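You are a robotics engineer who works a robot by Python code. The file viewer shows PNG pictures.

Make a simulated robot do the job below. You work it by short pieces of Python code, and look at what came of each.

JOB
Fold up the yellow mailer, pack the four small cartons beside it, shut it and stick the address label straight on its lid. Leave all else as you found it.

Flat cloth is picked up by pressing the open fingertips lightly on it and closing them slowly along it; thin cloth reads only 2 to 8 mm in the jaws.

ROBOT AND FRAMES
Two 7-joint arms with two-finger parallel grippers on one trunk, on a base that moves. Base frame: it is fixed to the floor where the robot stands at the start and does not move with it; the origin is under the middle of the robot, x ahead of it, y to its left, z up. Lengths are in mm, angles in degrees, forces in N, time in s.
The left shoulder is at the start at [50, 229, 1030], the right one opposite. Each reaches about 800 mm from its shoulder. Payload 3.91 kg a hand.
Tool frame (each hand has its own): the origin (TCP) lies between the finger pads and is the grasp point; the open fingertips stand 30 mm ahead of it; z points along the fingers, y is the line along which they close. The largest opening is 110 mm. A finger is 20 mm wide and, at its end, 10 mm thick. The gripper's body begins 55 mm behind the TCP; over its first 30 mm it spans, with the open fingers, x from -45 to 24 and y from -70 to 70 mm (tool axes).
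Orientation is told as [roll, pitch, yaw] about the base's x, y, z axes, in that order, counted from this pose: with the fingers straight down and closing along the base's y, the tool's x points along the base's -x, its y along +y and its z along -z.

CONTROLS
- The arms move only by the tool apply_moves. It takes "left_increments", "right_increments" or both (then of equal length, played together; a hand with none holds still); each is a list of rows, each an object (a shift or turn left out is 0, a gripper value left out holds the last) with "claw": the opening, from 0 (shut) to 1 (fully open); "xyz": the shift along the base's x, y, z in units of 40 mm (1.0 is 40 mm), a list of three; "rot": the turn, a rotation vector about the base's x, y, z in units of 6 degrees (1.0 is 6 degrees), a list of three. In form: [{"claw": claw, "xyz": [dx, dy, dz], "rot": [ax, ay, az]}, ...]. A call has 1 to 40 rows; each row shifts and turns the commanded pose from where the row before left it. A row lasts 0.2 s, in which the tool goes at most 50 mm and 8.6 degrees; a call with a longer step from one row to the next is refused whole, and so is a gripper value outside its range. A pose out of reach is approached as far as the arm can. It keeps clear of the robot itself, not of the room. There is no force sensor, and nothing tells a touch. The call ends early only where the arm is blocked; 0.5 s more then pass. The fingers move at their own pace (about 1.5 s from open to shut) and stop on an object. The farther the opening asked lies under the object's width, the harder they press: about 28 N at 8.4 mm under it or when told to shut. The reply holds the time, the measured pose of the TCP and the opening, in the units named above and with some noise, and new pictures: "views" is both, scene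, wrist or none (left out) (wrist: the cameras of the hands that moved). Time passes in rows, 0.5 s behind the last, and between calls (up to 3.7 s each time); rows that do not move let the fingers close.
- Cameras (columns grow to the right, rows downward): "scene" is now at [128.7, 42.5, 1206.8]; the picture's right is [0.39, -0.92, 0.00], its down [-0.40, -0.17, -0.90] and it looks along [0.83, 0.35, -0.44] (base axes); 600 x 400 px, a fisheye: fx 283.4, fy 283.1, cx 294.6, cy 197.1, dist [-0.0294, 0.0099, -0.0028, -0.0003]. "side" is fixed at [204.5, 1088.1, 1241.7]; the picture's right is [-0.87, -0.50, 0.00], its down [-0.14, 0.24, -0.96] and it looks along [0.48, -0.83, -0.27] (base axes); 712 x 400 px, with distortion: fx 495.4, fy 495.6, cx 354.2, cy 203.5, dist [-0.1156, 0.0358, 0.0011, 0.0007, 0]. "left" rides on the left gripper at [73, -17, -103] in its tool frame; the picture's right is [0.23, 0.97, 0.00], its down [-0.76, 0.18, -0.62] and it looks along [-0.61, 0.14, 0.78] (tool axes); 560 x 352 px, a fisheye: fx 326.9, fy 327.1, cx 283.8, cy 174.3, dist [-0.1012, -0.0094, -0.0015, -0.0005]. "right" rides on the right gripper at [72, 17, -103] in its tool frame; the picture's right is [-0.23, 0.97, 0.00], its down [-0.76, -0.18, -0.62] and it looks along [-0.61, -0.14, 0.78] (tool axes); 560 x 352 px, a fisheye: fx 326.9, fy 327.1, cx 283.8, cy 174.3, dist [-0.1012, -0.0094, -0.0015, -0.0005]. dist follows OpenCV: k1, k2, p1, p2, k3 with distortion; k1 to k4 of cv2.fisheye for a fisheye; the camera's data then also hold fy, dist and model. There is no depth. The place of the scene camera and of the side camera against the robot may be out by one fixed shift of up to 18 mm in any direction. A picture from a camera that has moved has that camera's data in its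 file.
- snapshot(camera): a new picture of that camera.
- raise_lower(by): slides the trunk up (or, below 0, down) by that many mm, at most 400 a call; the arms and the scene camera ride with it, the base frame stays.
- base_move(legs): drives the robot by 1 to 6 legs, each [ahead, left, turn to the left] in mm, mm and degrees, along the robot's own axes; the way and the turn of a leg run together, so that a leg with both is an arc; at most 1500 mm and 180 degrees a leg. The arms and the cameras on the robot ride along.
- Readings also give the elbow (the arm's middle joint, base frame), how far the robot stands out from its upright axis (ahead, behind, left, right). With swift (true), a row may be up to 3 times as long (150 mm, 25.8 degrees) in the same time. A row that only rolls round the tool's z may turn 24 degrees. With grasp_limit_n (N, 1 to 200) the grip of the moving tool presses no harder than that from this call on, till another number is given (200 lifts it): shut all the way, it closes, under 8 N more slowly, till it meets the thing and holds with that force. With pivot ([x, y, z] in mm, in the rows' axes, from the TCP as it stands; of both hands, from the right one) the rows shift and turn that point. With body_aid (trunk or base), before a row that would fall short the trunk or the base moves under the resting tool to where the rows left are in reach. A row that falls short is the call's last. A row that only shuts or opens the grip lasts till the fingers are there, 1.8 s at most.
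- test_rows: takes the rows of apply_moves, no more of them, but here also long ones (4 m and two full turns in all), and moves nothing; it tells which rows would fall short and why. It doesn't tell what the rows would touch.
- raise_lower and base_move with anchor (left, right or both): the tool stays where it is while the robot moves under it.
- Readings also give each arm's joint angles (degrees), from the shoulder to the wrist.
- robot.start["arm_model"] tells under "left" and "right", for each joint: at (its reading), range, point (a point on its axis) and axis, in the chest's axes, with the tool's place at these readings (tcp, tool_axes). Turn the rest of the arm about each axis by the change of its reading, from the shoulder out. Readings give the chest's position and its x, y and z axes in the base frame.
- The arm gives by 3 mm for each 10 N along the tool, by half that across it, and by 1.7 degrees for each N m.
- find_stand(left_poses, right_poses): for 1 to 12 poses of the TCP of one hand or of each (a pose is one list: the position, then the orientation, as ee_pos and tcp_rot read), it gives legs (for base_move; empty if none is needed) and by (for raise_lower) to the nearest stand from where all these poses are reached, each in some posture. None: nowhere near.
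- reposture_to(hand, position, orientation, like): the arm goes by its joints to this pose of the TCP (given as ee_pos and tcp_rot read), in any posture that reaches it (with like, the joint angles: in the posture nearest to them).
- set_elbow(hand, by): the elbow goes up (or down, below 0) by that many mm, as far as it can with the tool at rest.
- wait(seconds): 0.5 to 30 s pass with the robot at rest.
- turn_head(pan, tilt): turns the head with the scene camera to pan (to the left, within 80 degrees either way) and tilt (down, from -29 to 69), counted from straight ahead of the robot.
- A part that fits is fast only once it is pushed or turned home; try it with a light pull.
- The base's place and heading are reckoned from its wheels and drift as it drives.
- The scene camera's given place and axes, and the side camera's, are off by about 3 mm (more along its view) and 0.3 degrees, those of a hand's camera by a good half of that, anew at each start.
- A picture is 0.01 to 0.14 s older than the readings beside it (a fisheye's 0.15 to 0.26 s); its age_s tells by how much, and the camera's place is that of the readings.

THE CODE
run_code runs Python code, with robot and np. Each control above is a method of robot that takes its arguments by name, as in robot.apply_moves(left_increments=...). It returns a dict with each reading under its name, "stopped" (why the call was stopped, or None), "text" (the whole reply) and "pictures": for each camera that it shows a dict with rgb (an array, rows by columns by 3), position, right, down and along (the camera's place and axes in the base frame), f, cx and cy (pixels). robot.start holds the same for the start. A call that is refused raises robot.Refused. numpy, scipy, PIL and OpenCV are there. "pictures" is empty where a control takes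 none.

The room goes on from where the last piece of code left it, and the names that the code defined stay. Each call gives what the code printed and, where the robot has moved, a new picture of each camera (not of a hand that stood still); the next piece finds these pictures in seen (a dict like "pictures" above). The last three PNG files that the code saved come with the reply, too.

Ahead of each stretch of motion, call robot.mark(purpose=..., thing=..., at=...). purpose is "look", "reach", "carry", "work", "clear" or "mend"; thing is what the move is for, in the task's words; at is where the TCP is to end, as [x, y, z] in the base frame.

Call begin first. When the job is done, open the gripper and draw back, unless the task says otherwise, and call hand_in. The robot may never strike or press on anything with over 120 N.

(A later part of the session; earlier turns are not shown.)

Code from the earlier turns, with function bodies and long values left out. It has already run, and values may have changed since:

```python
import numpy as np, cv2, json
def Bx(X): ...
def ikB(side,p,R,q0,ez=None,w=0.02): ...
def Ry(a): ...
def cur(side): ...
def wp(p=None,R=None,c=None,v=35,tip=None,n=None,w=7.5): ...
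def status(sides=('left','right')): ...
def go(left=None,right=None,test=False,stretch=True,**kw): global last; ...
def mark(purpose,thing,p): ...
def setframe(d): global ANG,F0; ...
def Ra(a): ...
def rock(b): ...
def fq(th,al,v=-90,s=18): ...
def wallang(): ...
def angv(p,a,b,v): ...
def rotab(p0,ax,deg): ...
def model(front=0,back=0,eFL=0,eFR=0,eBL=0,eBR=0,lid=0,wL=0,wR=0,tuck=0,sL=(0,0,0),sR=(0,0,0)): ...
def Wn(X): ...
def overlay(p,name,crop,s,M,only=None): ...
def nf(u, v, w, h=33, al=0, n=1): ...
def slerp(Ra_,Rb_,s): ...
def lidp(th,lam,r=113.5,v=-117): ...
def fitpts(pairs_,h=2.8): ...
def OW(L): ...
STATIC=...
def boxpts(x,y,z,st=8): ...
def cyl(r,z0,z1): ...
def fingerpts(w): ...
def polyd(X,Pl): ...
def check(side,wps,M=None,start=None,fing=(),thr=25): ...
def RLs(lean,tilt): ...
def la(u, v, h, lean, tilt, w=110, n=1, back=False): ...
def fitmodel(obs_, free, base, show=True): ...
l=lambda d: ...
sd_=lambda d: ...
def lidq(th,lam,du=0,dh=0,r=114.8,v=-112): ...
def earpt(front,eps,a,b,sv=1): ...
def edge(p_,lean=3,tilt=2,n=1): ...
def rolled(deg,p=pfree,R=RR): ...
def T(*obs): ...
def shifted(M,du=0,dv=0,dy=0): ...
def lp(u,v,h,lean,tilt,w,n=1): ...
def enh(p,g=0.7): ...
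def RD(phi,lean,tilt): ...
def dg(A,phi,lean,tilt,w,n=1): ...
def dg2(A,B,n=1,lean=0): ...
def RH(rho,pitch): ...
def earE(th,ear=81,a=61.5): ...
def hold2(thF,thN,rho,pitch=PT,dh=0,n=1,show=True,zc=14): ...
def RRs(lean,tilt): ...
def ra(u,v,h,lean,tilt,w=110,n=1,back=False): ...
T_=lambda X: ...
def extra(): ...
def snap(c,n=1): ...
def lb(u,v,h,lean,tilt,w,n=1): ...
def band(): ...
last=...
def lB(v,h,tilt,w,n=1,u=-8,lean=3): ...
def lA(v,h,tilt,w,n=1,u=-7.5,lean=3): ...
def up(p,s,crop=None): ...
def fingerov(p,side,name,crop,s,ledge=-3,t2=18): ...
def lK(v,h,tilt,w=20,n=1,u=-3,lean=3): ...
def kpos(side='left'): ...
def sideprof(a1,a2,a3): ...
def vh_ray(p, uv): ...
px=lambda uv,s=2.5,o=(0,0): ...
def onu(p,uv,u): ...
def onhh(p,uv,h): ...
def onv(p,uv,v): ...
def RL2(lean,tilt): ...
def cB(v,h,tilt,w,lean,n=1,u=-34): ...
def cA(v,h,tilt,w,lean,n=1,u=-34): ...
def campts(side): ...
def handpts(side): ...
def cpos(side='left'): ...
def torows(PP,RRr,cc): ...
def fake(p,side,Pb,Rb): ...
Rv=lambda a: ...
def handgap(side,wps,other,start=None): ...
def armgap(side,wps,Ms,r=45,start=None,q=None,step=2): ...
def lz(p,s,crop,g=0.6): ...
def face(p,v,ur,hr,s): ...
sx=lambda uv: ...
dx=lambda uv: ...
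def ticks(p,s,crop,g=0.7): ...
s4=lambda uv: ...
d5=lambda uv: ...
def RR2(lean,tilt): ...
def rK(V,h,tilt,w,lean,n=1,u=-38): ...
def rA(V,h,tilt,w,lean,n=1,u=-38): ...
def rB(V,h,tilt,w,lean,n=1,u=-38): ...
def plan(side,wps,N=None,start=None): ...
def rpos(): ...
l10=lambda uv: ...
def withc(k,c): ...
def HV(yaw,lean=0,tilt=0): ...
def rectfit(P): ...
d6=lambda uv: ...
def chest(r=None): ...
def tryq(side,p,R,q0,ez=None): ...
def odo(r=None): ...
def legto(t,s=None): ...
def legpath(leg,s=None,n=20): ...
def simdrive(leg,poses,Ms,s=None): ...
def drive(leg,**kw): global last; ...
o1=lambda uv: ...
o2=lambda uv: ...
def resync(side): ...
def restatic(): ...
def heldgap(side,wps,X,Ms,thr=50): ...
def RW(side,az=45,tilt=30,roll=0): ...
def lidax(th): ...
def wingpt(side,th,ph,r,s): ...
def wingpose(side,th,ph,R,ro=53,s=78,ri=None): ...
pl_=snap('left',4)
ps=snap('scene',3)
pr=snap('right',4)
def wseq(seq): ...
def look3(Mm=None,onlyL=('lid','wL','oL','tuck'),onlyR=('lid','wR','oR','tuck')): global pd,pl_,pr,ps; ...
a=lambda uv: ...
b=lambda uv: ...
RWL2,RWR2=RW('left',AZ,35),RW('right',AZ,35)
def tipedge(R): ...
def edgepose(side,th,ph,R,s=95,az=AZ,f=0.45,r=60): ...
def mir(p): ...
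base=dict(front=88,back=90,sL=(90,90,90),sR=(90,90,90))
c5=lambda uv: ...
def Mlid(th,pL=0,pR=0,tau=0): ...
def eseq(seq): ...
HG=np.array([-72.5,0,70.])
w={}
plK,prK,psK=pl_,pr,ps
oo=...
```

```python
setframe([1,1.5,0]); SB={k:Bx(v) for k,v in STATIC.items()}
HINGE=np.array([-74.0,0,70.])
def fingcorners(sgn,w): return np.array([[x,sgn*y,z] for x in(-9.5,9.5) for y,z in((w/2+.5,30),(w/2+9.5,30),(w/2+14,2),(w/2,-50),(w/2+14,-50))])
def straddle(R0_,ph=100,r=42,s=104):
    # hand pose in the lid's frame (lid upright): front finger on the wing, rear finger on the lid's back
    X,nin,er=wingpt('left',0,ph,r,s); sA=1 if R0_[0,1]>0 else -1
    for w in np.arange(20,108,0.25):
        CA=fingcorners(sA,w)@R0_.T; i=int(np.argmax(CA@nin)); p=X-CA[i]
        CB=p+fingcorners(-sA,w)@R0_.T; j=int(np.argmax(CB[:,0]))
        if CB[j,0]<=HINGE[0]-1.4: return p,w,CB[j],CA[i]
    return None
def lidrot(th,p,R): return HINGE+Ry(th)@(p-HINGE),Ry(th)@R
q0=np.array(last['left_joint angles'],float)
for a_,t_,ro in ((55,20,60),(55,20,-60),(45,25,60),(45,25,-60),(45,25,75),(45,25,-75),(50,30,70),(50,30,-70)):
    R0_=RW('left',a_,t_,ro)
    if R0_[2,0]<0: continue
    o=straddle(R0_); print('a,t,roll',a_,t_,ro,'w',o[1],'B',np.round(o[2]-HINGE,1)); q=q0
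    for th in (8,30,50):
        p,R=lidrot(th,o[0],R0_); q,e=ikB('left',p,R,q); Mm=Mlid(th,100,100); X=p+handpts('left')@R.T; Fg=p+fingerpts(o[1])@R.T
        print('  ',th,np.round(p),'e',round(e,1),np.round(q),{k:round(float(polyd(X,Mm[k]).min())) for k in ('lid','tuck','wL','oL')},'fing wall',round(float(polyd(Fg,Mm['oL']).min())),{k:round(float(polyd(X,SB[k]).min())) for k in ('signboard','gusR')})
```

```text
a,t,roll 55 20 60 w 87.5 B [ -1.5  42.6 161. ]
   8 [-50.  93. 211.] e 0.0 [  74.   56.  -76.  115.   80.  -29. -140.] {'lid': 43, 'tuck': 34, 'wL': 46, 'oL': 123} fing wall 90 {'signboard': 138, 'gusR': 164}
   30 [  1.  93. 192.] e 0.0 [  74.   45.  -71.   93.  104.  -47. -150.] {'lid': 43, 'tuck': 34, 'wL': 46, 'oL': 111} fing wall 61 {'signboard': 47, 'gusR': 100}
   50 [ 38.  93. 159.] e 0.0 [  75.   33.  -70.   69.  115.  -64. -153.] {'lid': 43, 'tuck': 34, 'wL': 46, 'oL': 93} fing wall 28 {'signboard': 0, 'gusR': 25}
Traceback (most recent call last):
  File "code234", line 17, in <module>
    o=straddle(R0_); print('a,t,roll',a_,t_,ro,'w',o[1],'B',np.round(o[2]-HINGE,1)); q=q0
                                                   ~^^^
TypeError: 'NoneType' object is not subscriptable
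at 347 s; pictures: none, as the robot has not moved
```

```python
for a_,t_,ro in ((55,25,-90),(62,25,-90),(62,30,-90),(70,30,-90),(62,30,-80)):
    R0_=RW('left',a_,t_,ro)
    o=straddle(R0_); print('a,t,roll',a_,t_,ro,'w',o[1],'B',np.round(o[2]-HINGE,1)); q=q0
    for th in (8,30,50):
        p,R=lidrot(th,o[0],R0_); q,e=ikB('left',p,R,q); Mm=Mlid(th,100,100); X=p+handpts('left')@R.T; Fg=p+fingerpts(o[1])@R.T
        print('  ',th,np.round(p),'e',round(e,1),np.round(q),{k:round(float(polyd(X,Mm[k]).min())) for k in ('lid','tuck','wL','oL')},'hmin',round(X[:,2].min()),'fing wall',round(float(polyd(Fg,Mm['oL']).min())),{k:round(float(polyd(X,SB[k]).min())) for k in ('signboard','gusR')})
```

```text
a,t,roll 55 25 -90 w 51.5 B [ -1.4  68.  104. ]
   8 [-57. 109. 177.] e 0.0 [ 63.  56. -67. 115.  80. -36.   4.] {'lid': 41, 'tuck': 45, 'wL': 44, 'oL': 121} hmin 138 fing wall 78 {'signboard': 135, 'gusR': 159}
   30 [-18. 109. 162.] e 0.0 [ 67.  46. -65.  95. 100. -54.  -1.] {'lid': 41, 'tuck': 45, 'wL': 44, 'oL': 114} hmin 152 fing wall 51 {'signboard': 94, 'gusR': 100}
   50 [ 10. 109. 138.] e 0.0 [ 70.  35. -65.  73. 111. -70.  -2.] {'lid': 41, 'tuck': 45, 'wL': 44, 'oL': 95} hmin 121 fing wall 20 {'signboard': 54, 'gusR': 56}
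a,t,roll 62 25 -90 w 47.75 B [ -1.4  75.2 104. ]
   8 [-54. 114. 176.] e 0.0 [ 81.  58. -88. 110. 108. -28. -20.] {'lid': 45, 'tuck': 49, 'wL': 48, 'oL': 122} hmin 135 fing wall 77 {'signboard': 124, 'gusR': 147}
   30 [-15. 114. 161.] e 0.0 [ 80.  48. -85.  90. 124. -47. -20.] {'lid': 45, 'tuck': 49, 'wL': 48, 'oL': 113} hmin 145 fing wall 50 {'signboard': 83, 'gusR': 89}
   50 [ 12. 114. 135.] e 0.0 [ 80.  37. -84.  67. 134. -65. -18.] {'lid': 45, 'tuck': 49, 'wL': 48, 'oL': 90} hmin 110 fing wall 19 {'signboard': 37, 'gusR': 47}
a,t,roll 62 30 -90 w 47.75 B [ -1.4  75.2 104. ]
   8 [-53. 114. 179.] e 0.0 [ 81.  57. -84. 109. 104. -35. -15.] {'lid': 42, 'tuck': 44, 'wL': 46, 'oL': 129} hmin 152 fing wall 78 {'signboard': 120, 'gusR': 146}
   30 [-14. 114. 163.] e 0.0 [ 80.  45. -81.  87. 121. -55. -17.] {'lid': 43, 'tuck': 44, 'wL': 46, 'oL': 117} hmin 152 fing wall 51 {'signboard': 73, 'gusR': 86}
   50 [ 14. 114. 137.] e 0.0 [ 79.  33. -81.  62. 130. -73. -17.] {'lid': 43, 'tuck': 44, 'wL': 46, 'oL': 89} hmin 115 fing wall 20 {'signboard': 23, 'gusR': 42}
a,t,roll 70 30 -90 w 45.0 B [ -1.6  82.4 104. ]
   8 [-49. 119. 178.] e 0.0 [ 81.  56. -85. 102. 121. -40. -35.] {'lid': 47, 'tuck': 50, 'wL': 50, 'oL': 131} hmin 148 fing wall 78 {'signboard': 108, 'gusR': 134}
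   30 [-10. 119. 161.] e 0.0 [ 81.  44. -85.  80. 133. -59. -32.] {'lid': 47, 'tuck': 50, 'wL': 50, 'oL': 112} hmin 144 fing wall 50 {'signboard': 63, 'gusR': 74}
   50 [ 17. 119. 134.] e 0.0 [ 80.  31. -85.  53. 140. -78. -29.] {'lid': 47, 'tuck': 50, 'wL': 50, 'oL': 83} hmin 103 fing wall 18 {'signboard': 1, 'gusR': 31}
a,t,roll 62 30 -80 w 46.25 B [-1.4 79.9 96.9]
   8 [-52. 117. 175.] e 0.0 [ 79.  57. -83. 108. 104. -35. -26.] {'lid': 44, 'tuck': 47, 'wL': 46, 'oL': 125} hmin 146 fing wall 79 {'signboard': 119, 'gusR': 145}
   30 [-14. 117. 159.] e 0.0 [ 79.  46. -81.  87. 120. -55. -28.] {'lid': 44, 'tuck': 47, 'wL': 46, 'oL': 118} hmin 154 fing wall 51 {'signboard': 69, 'gusR': 86}
   50 [ 13. 117. 134.] e 0.0 [ 79.  34. -81.  62. 130. -73. -27.] {'lid': 44, 'tuck': 47, 'wL': 46, 'oL': 89} hmin 115 fing wall 18 {'signboard': 23, 'gusR': 39}
at 347 s; pictures: none, as the robot has not moved
```

```python
RS0=RW('left',55,25,-90); pS0,wS,_,cA_=straddle(RS0)
def spose(th,ph,r=42,s=104,off=0):
    X,nin,er=wingpt('left',0,ph,r,s); return lidrot(th,X-cA_-off*nin,RS0)
def rpose(th,ph,r=38,s=100,off=0):
    X,nin,er=wingpt('right',th,ph,r,s); Co,Ci=tipedge(RWR2); return X-Ci-off*nin
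pLp,RLp=spose(7,57,off=13); pRp=rpose(7,57,off=13); print(pLp,pRp,cur('left')[0],cur('right')[0])
Mw=Mlid(6,56,56)
wl=[wp([-2,160,116],slerp(RWL2,RLp,0.08),0,v=22),wp([-10,192,132],slerp(RWL2,RLp,0.3),0),wp([-55,200,160],slerp(RWL2,RLp,0.68),wS),wp(pLp+[-6,16,-2],slerp(RWL2,RLp,0.93),wS),wp(pLp,RLp,wS,v=12,w=4)]
wr=[wp([-2,-160,116],RWR2,0,v=22),wp([-10,-192,132],RWR2,0,v=22),wp([-48,-195,160],RWR2,0,v=22),wp(pRp,RWR2,0,v=12)]
check('left',wl,Mw,fing=('wL','lid'),thr=40); check('right',wr,Mw,fing=('wR','lid'),thr=40)
for side,ww in (('left',wl),('right',wr)):
    PP,RRr,cc=plan(side,ww); k='w'+side[0].upper()
    print(side,[(round(float(polyd(Bx(P_+fingerpts(c)@R_.T),Mw[k]).min())),round(float(polyd(Bx(P_+handpts(side)@R_.T),Mw[k]).min()))) for P_,R_,c in zip(PP,RRr,cc)])
go(left=wl,right=wr,test=True);
```

```text
[-72.8 149.5 178.7] [ -43.7 -167.7  175.8] [ -3.5 125.5 110.2] [  -3.6 -128.5  110.3]
left 15 rows {'lid': (33.9, 0), 'f:lid': (13.3, 15), 'wL': (0.2, 0), 'f:wL': (0.1, 0), 'tuck': (37.8, 0), 'hmin': (84.4, 0), 'f:hmin': (84.8, 0)}
right 8 rows {'lid': (35.5, 0), 'wR': (0.2, 0), 'f:wR': (0.6, 0), 'tuck': (39.6, 0), 'hmin': (84.5, 0), 'f:hmin': (84.9, 0)}
left [(0, 0), (11, 18), (20, 35), (27, 53), (31, 68), (29, 77), (29, 84), (31, 92), (34, 100), (38, 107), (42, 112), (39, 112), (33, 107), (27, 101), (22, 93), (12, 83)]
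right [(1, 0), (11, 19), (21, 39), (27, 61), (27, 77), (34, 89), (34, 93), (26, 89), (10, 78)]
15 rows; every row is in reach
at 347 s; pictures: scene, side
```

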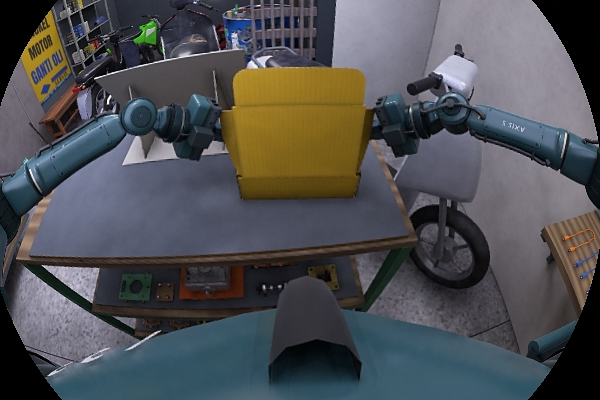

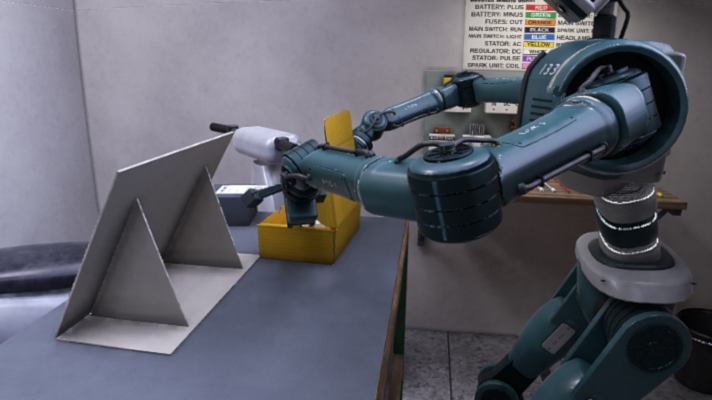

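```python
mark('mend','mailer lid wings',pRp)
go(left=wl,right=wr)
look3(Mlid(8,52,52))
```

```text
t 350.5 15 rows
left tcp [-72.9 151.6 179.6] err [-0.1  2.1  0.9] rot err [-0.3  0.3 -0.5] w 51.5 q [ 79.  67. -86. 118.  95. -26.  -7.] elb [-358.  517.  293.]
right tcp [ -43.9 -168.   176.4] err [-0.2 -0.3  0.6] rot err [0.1 0.  0.3] w 0.0 q [  96.   61. -103.  103.  -54.   34.   46.] elb [-355. -480.  331.]
at 351 s; pictures: scene, right, left, side, a.png, b.png, c.png
```

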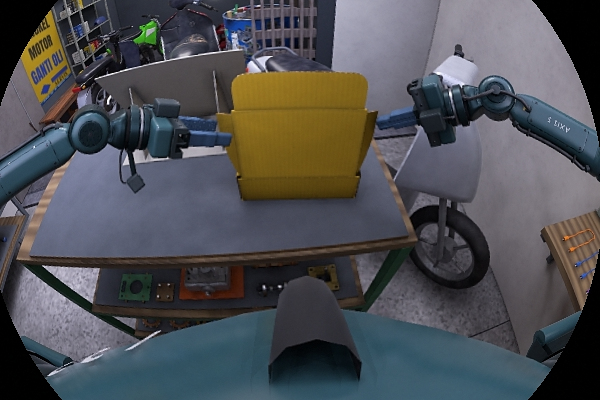

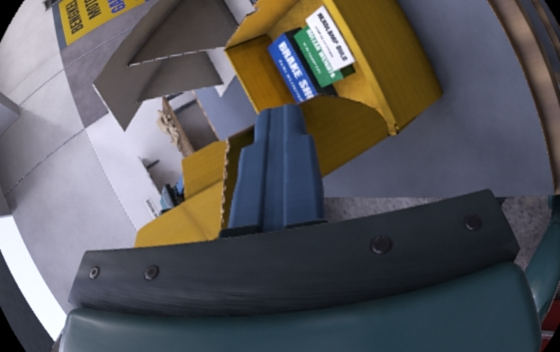

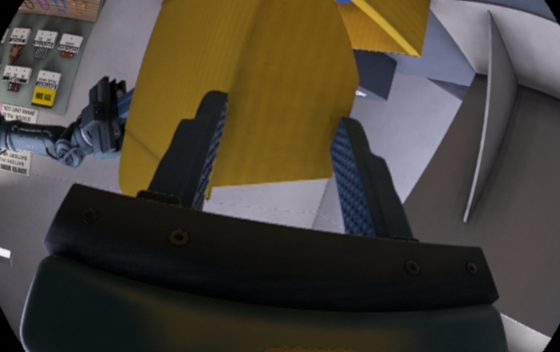

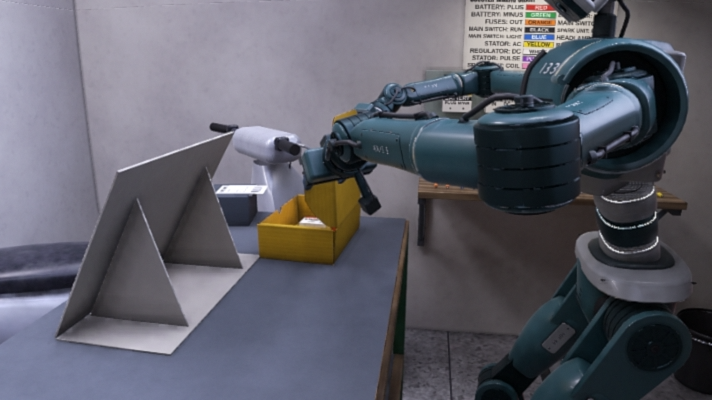

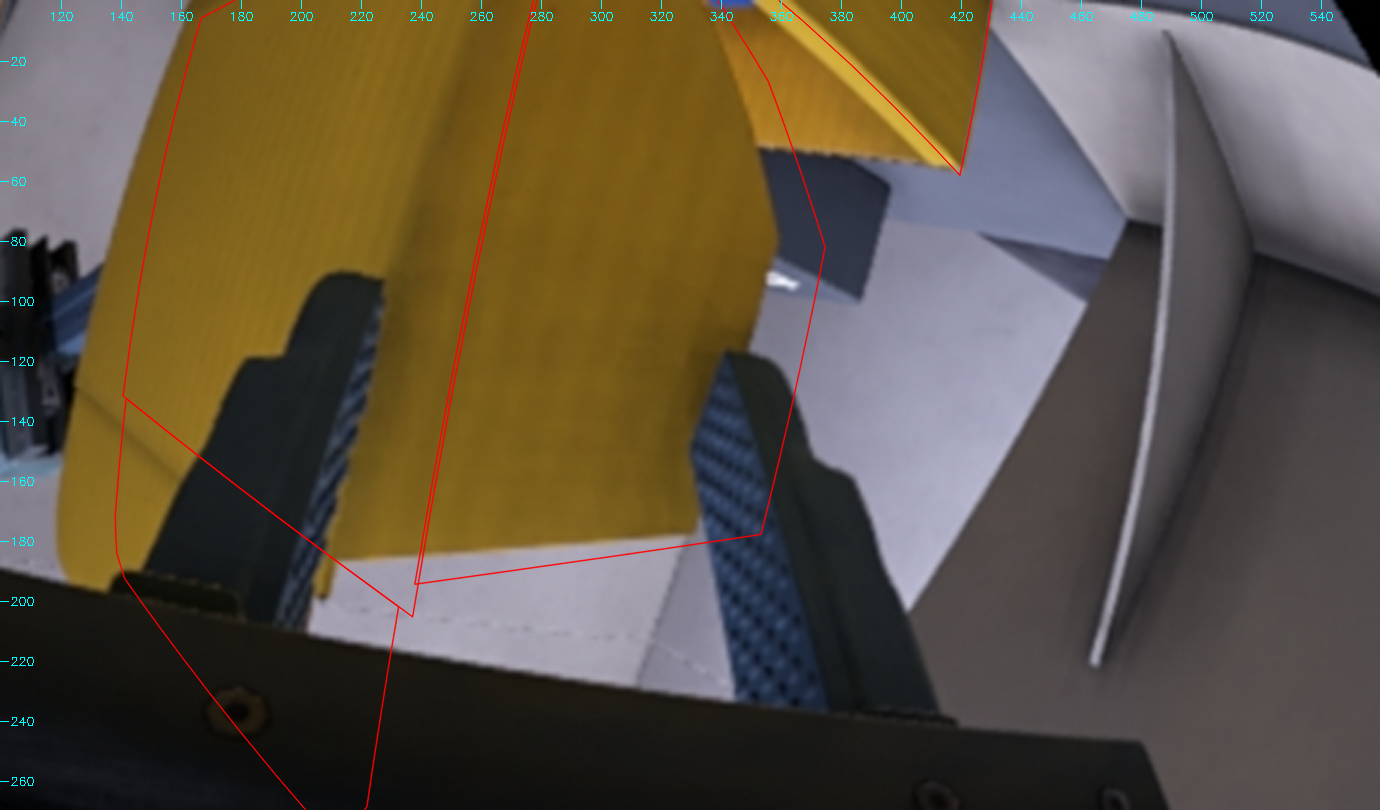

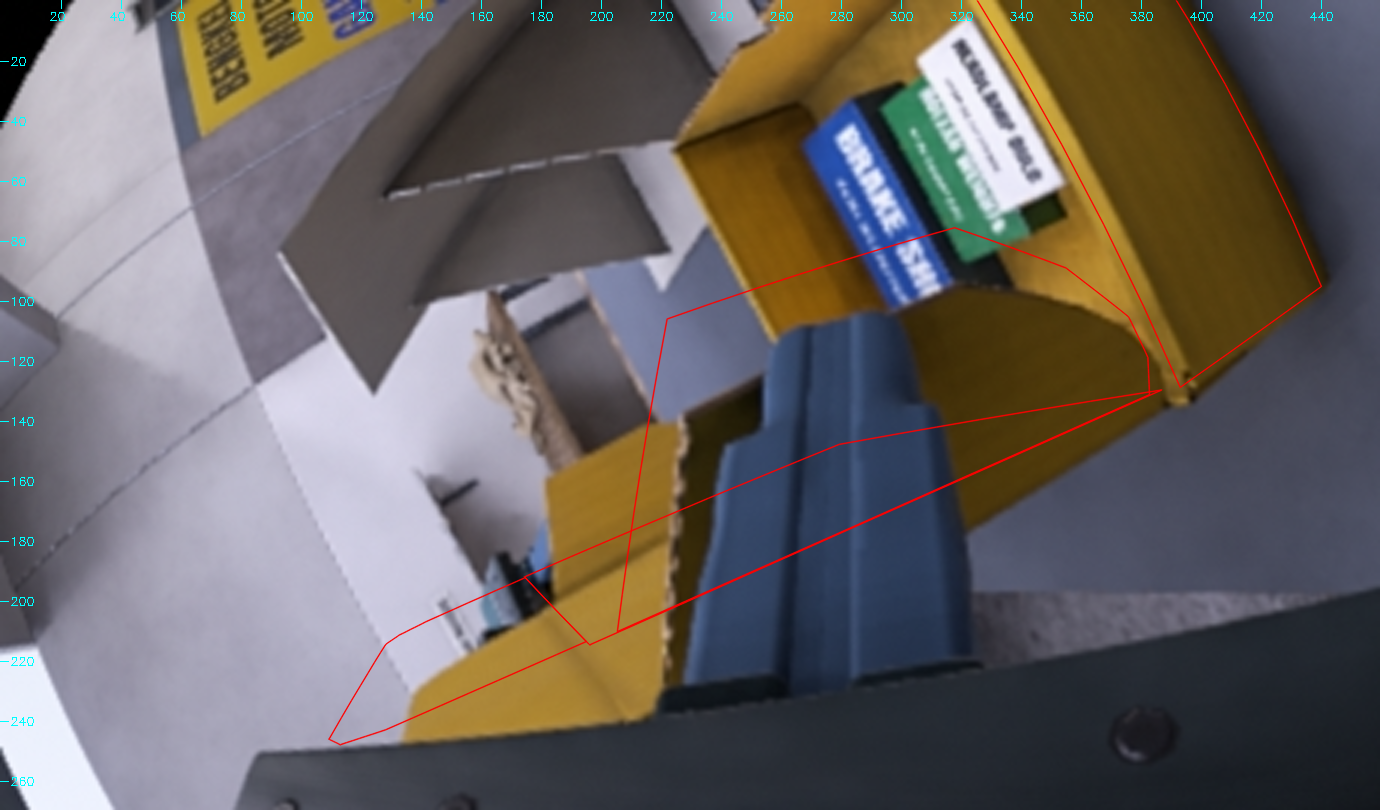

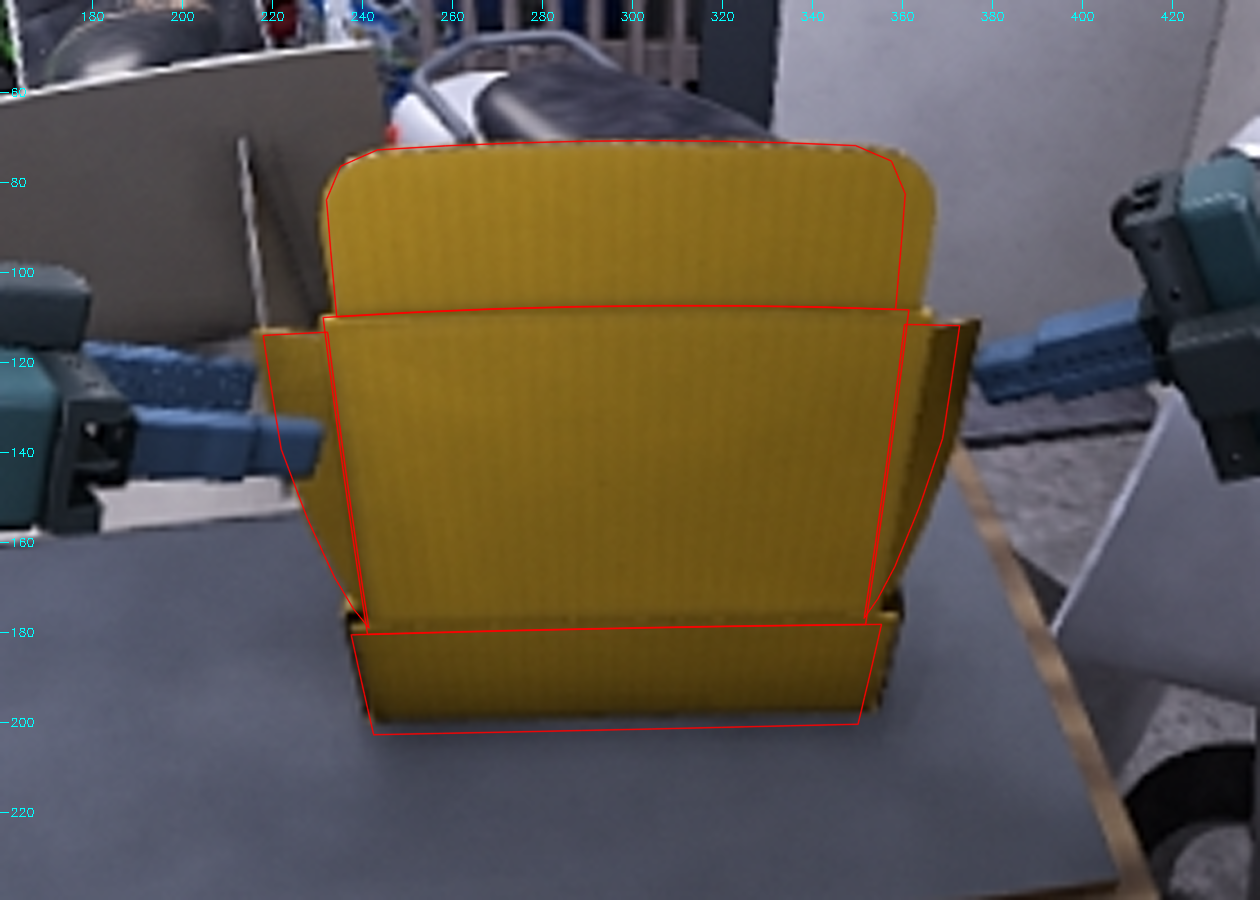

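```python
plL,prL_,psL=pl_,pr,ps
oo=[(plL,'wL',5,a((694,533))),(plL,'wL',4,a((779,242))),(plL,'wL',6,a((332,559))),(plL,'lid',2,a((322,598))),(plL,'lid',1,a((72,385))),(plL,None,[74,114,72],a((963,168))),
(prL_,'wR',5,b((683,418))),(prL_,'wR',4,b((955,284))),(prL_,'wL',5,b((546,482))),(prL_,'wL',4,b((640,424))),(prL_,None,[-74,-115.4,1.5],b((1327,283))),(prL_,None,[74,107,72],b((678,149))),(prL_,None,[72,106,4],b((801,104))),(prL_,'lid',0,b((1178,403)))]
fL=fitmodel(oo,dict(du=0,dv=0,dy=0,wL=55,wR=55,lid=3,back=89),base)
fitmodel(oo[:6],dict(du=0,dv=0,wL=55,lid=3),dict(base,back=fL['back'],wR=fL['wR']))
fitmodel(oo[6:],dict(du=0,dv=0,wR=55,lid=3),dict(base,back=fL['back'],wL=fL['wL']));
```

```text
{'du': 0.6, 'dv': -0.9, 'dy': -0.1, 'wL': 54.2, 'wR': 55.5, 'lid': 10.2, 'back': 83.1} res [-0.   3.  -0.8  0.5 -1.9  5.4 -0.   4.   1.6  0.9 -2.   2.5 -0.1 -1.7  0.7  0.6 -1.  -0.6  3.5  0.4 -0.2 -0.4 -1.1 -0.1  1.6 -1.4 -1.1  3.3]
{'du': -0.0, 'dv': -1.6, 'wL': 53.9, 'lid': 10.8} res [ 0.1  1.7 -1.6 -0.8 -1.2  4.9  0.8  3.4  2.4  0.8 -2.9  2.1]
{'du': 1.2, 'dv': -1.5, 'wR': 55.5, 'lid': 9.5} res [-0.5 -0.3  0.3  0.6 -1.   0.1  3.3  0.7  0.1 -1.3 -1.1 -0.5  1.6 -1.8 -0.9  2.3]
at 351 s; pictures: none, as the robot has not moved
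```

```python
setframe([0.6,-1,0]); SB={k:Bx(v) for k,v in STATIC.items()}
def hsh(back): return np.array([-73.7-67.8*np.cos(np.radians(back))-HINGE[0],0,0])
def both(seq):
    w={'left':[],'right':[]}
    for back,th,ph,s,off,n in seq:
        p,R=spose(th,ph,r=42,s=s+4,off=off); w['left'].append(wp(p+hsh(back)+[0,-1,0],R,wS,n=n))
        w['right'].append(wp(rpose(th,ph,r=38,s=s,off=off)+hsh(back),RWR2,0,n=n))
    return w
w=both([(83,3.3,55,100,2,2),(83,3.3,75,100,0,1.6),(84,4,100,100,0,2.2),(90,11,100,99,0,2),(90,22,100,96,0,2)])
print([np.round(k['p']) for k in w['left']],[np.round(k['p']) for k in w['right']])
mark('work','mailer lid wings',w['right'][-1]['p'])
go(**w)
look3(Mlid(22,100,100))
```

```text
[array([-83., 140., 178.]), array([-75., 126., 178.]), array([-71., 108., 178.]), array([-51., 108., 175.]), array([-33., 108., 166.])] [array([ -53., -160.,  178.]), array([ -46., -146.,  177.]), array([ -42., -130.,  177.]), array([ -24., -130.,  169.]), array([  -9., -130.,  154.])]
t 353.1 10 rows
left tcp [-32.1 109.4 168.3] err [0.6 1.8 2.6] rot err [-0.5  0.1 -0.4] w 52.0 q [ 82.  53. -86. 103. 106. -37.  -3.] elb [-296.  472.  287.]
right tcp [  -8.9 -131.4  155.7] err [-0.3 -1.7  1.4] rot err [ 0.2 -0.   0.2] w 0.0 q [  92.   52. -103.   95.  -54.   30.   46.] elb [-315. -448.  318.]
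at 353 s; pictures: scene, right, left, side, a.png, b.png, c.png
```

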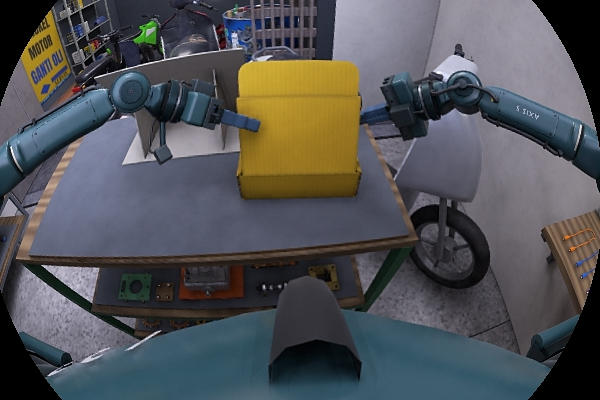

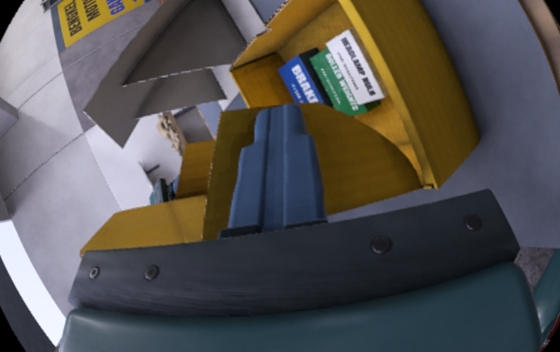

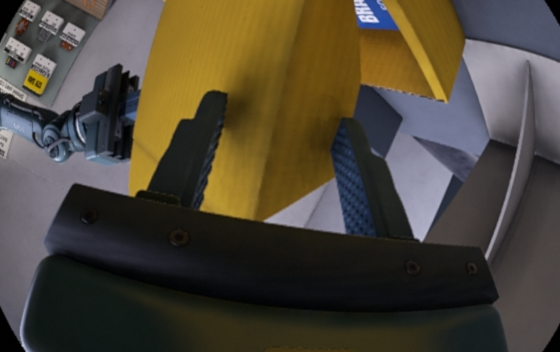

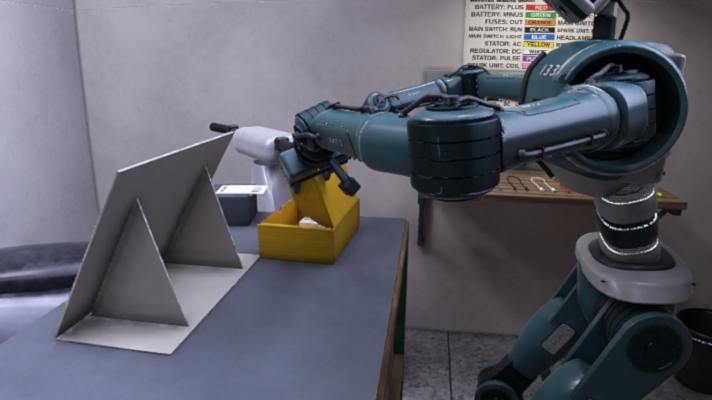

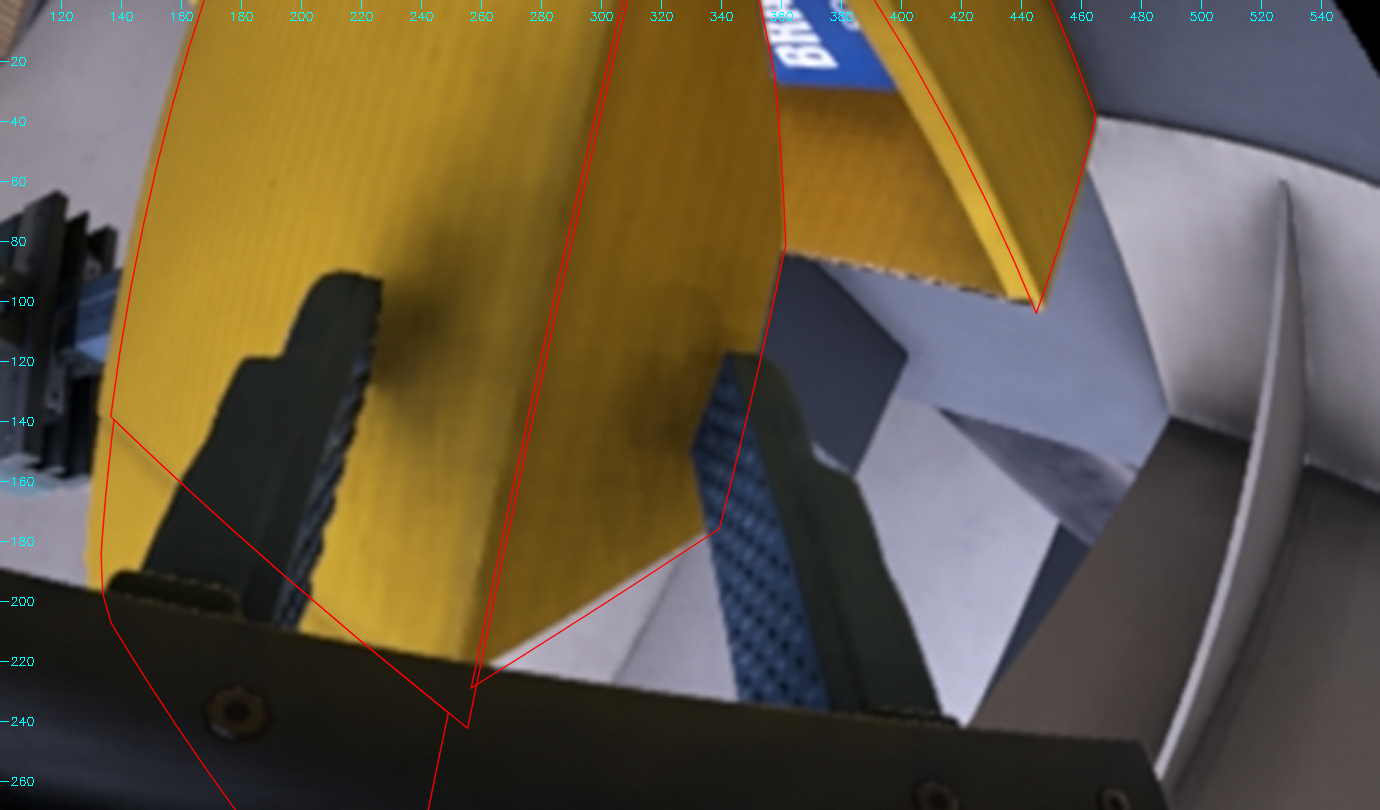

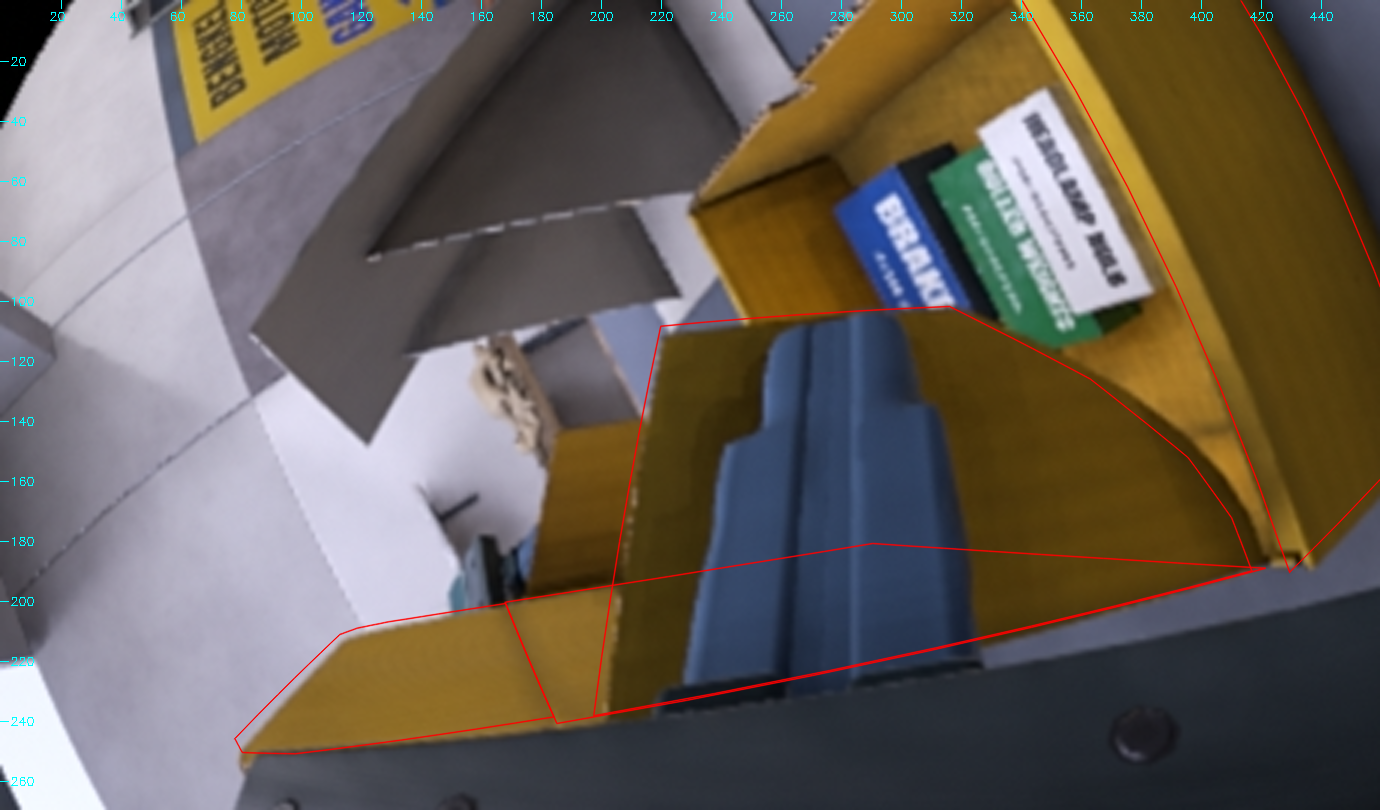

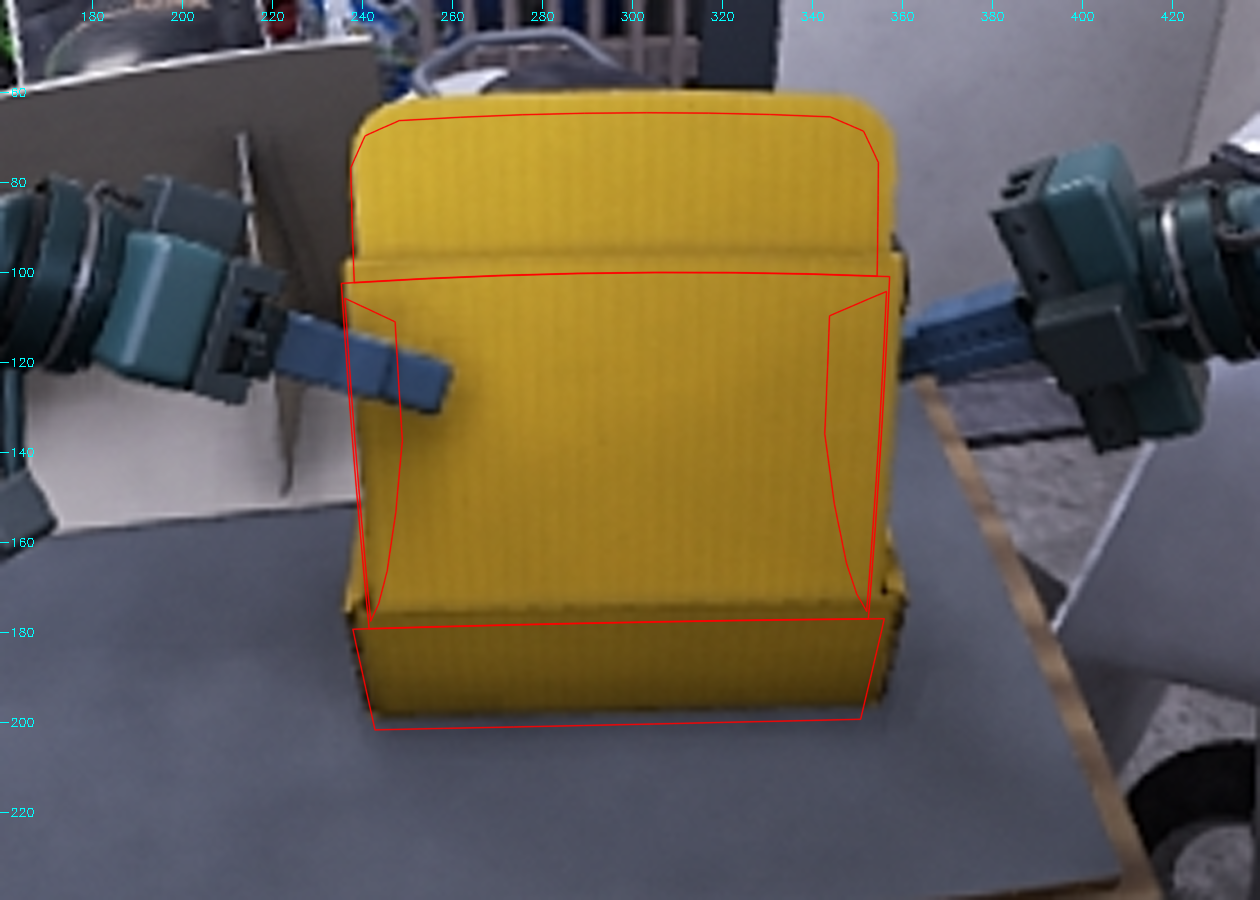

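```python
w=both([(90,31,100,95,0,1.6),(90,41,100,95,0,1.8),(90,50,99,96,0,2)])
for s in w: check(s,w[s],Mlid(50,100,100),fing=('o'+s[0].upper(),),thr=60)
mark('work','mailer lid',w['right'][-1]['p'])
go(**w)
look3(Mlid(50,99,99))
```

```text
left 6 rows {'signboard': (56.2, 6), 'gusR': (57.7, 6), 'lid': (40.4, 6), 'wL': (42.5, 6), 'tuck': (44.2, 6), 'f:oL': (17.3, 6), 'hmin': (118.5, 6), 'f:hmin': (88.6, 6)}
right 6 rows {'bar': (59.9, 6), 'lid': (51.1, 6), 'wR': (52.3, 6), 'tuck': (53.9, 6), 'f:oR': (15.0, 6), 'hmin': (86.4, 6), 'f:hmin': (86.8, 6)}
t 354.6 6 rows
left tcp [  5.7 108.6 137.3] err [-1.8  0.3  2.2] rot err [-0.6  0.1 -0.5] w 52.3 q [ 80.  38. -84.  74. 125. -62.  -7.] elb [-244.  414.  275.]
right tcp [  17.7 -131.3  110.1] err [-0.7 -0.8 -2.1] rot err [0.1 0.  0.3] w 0.0 q [ 84.  47. -99.  85. -51.  31.  37.] elb [-294. -431.  291.]
at 355 s; pictures: scene, right, left, side, a.png, b.png, c.png
```

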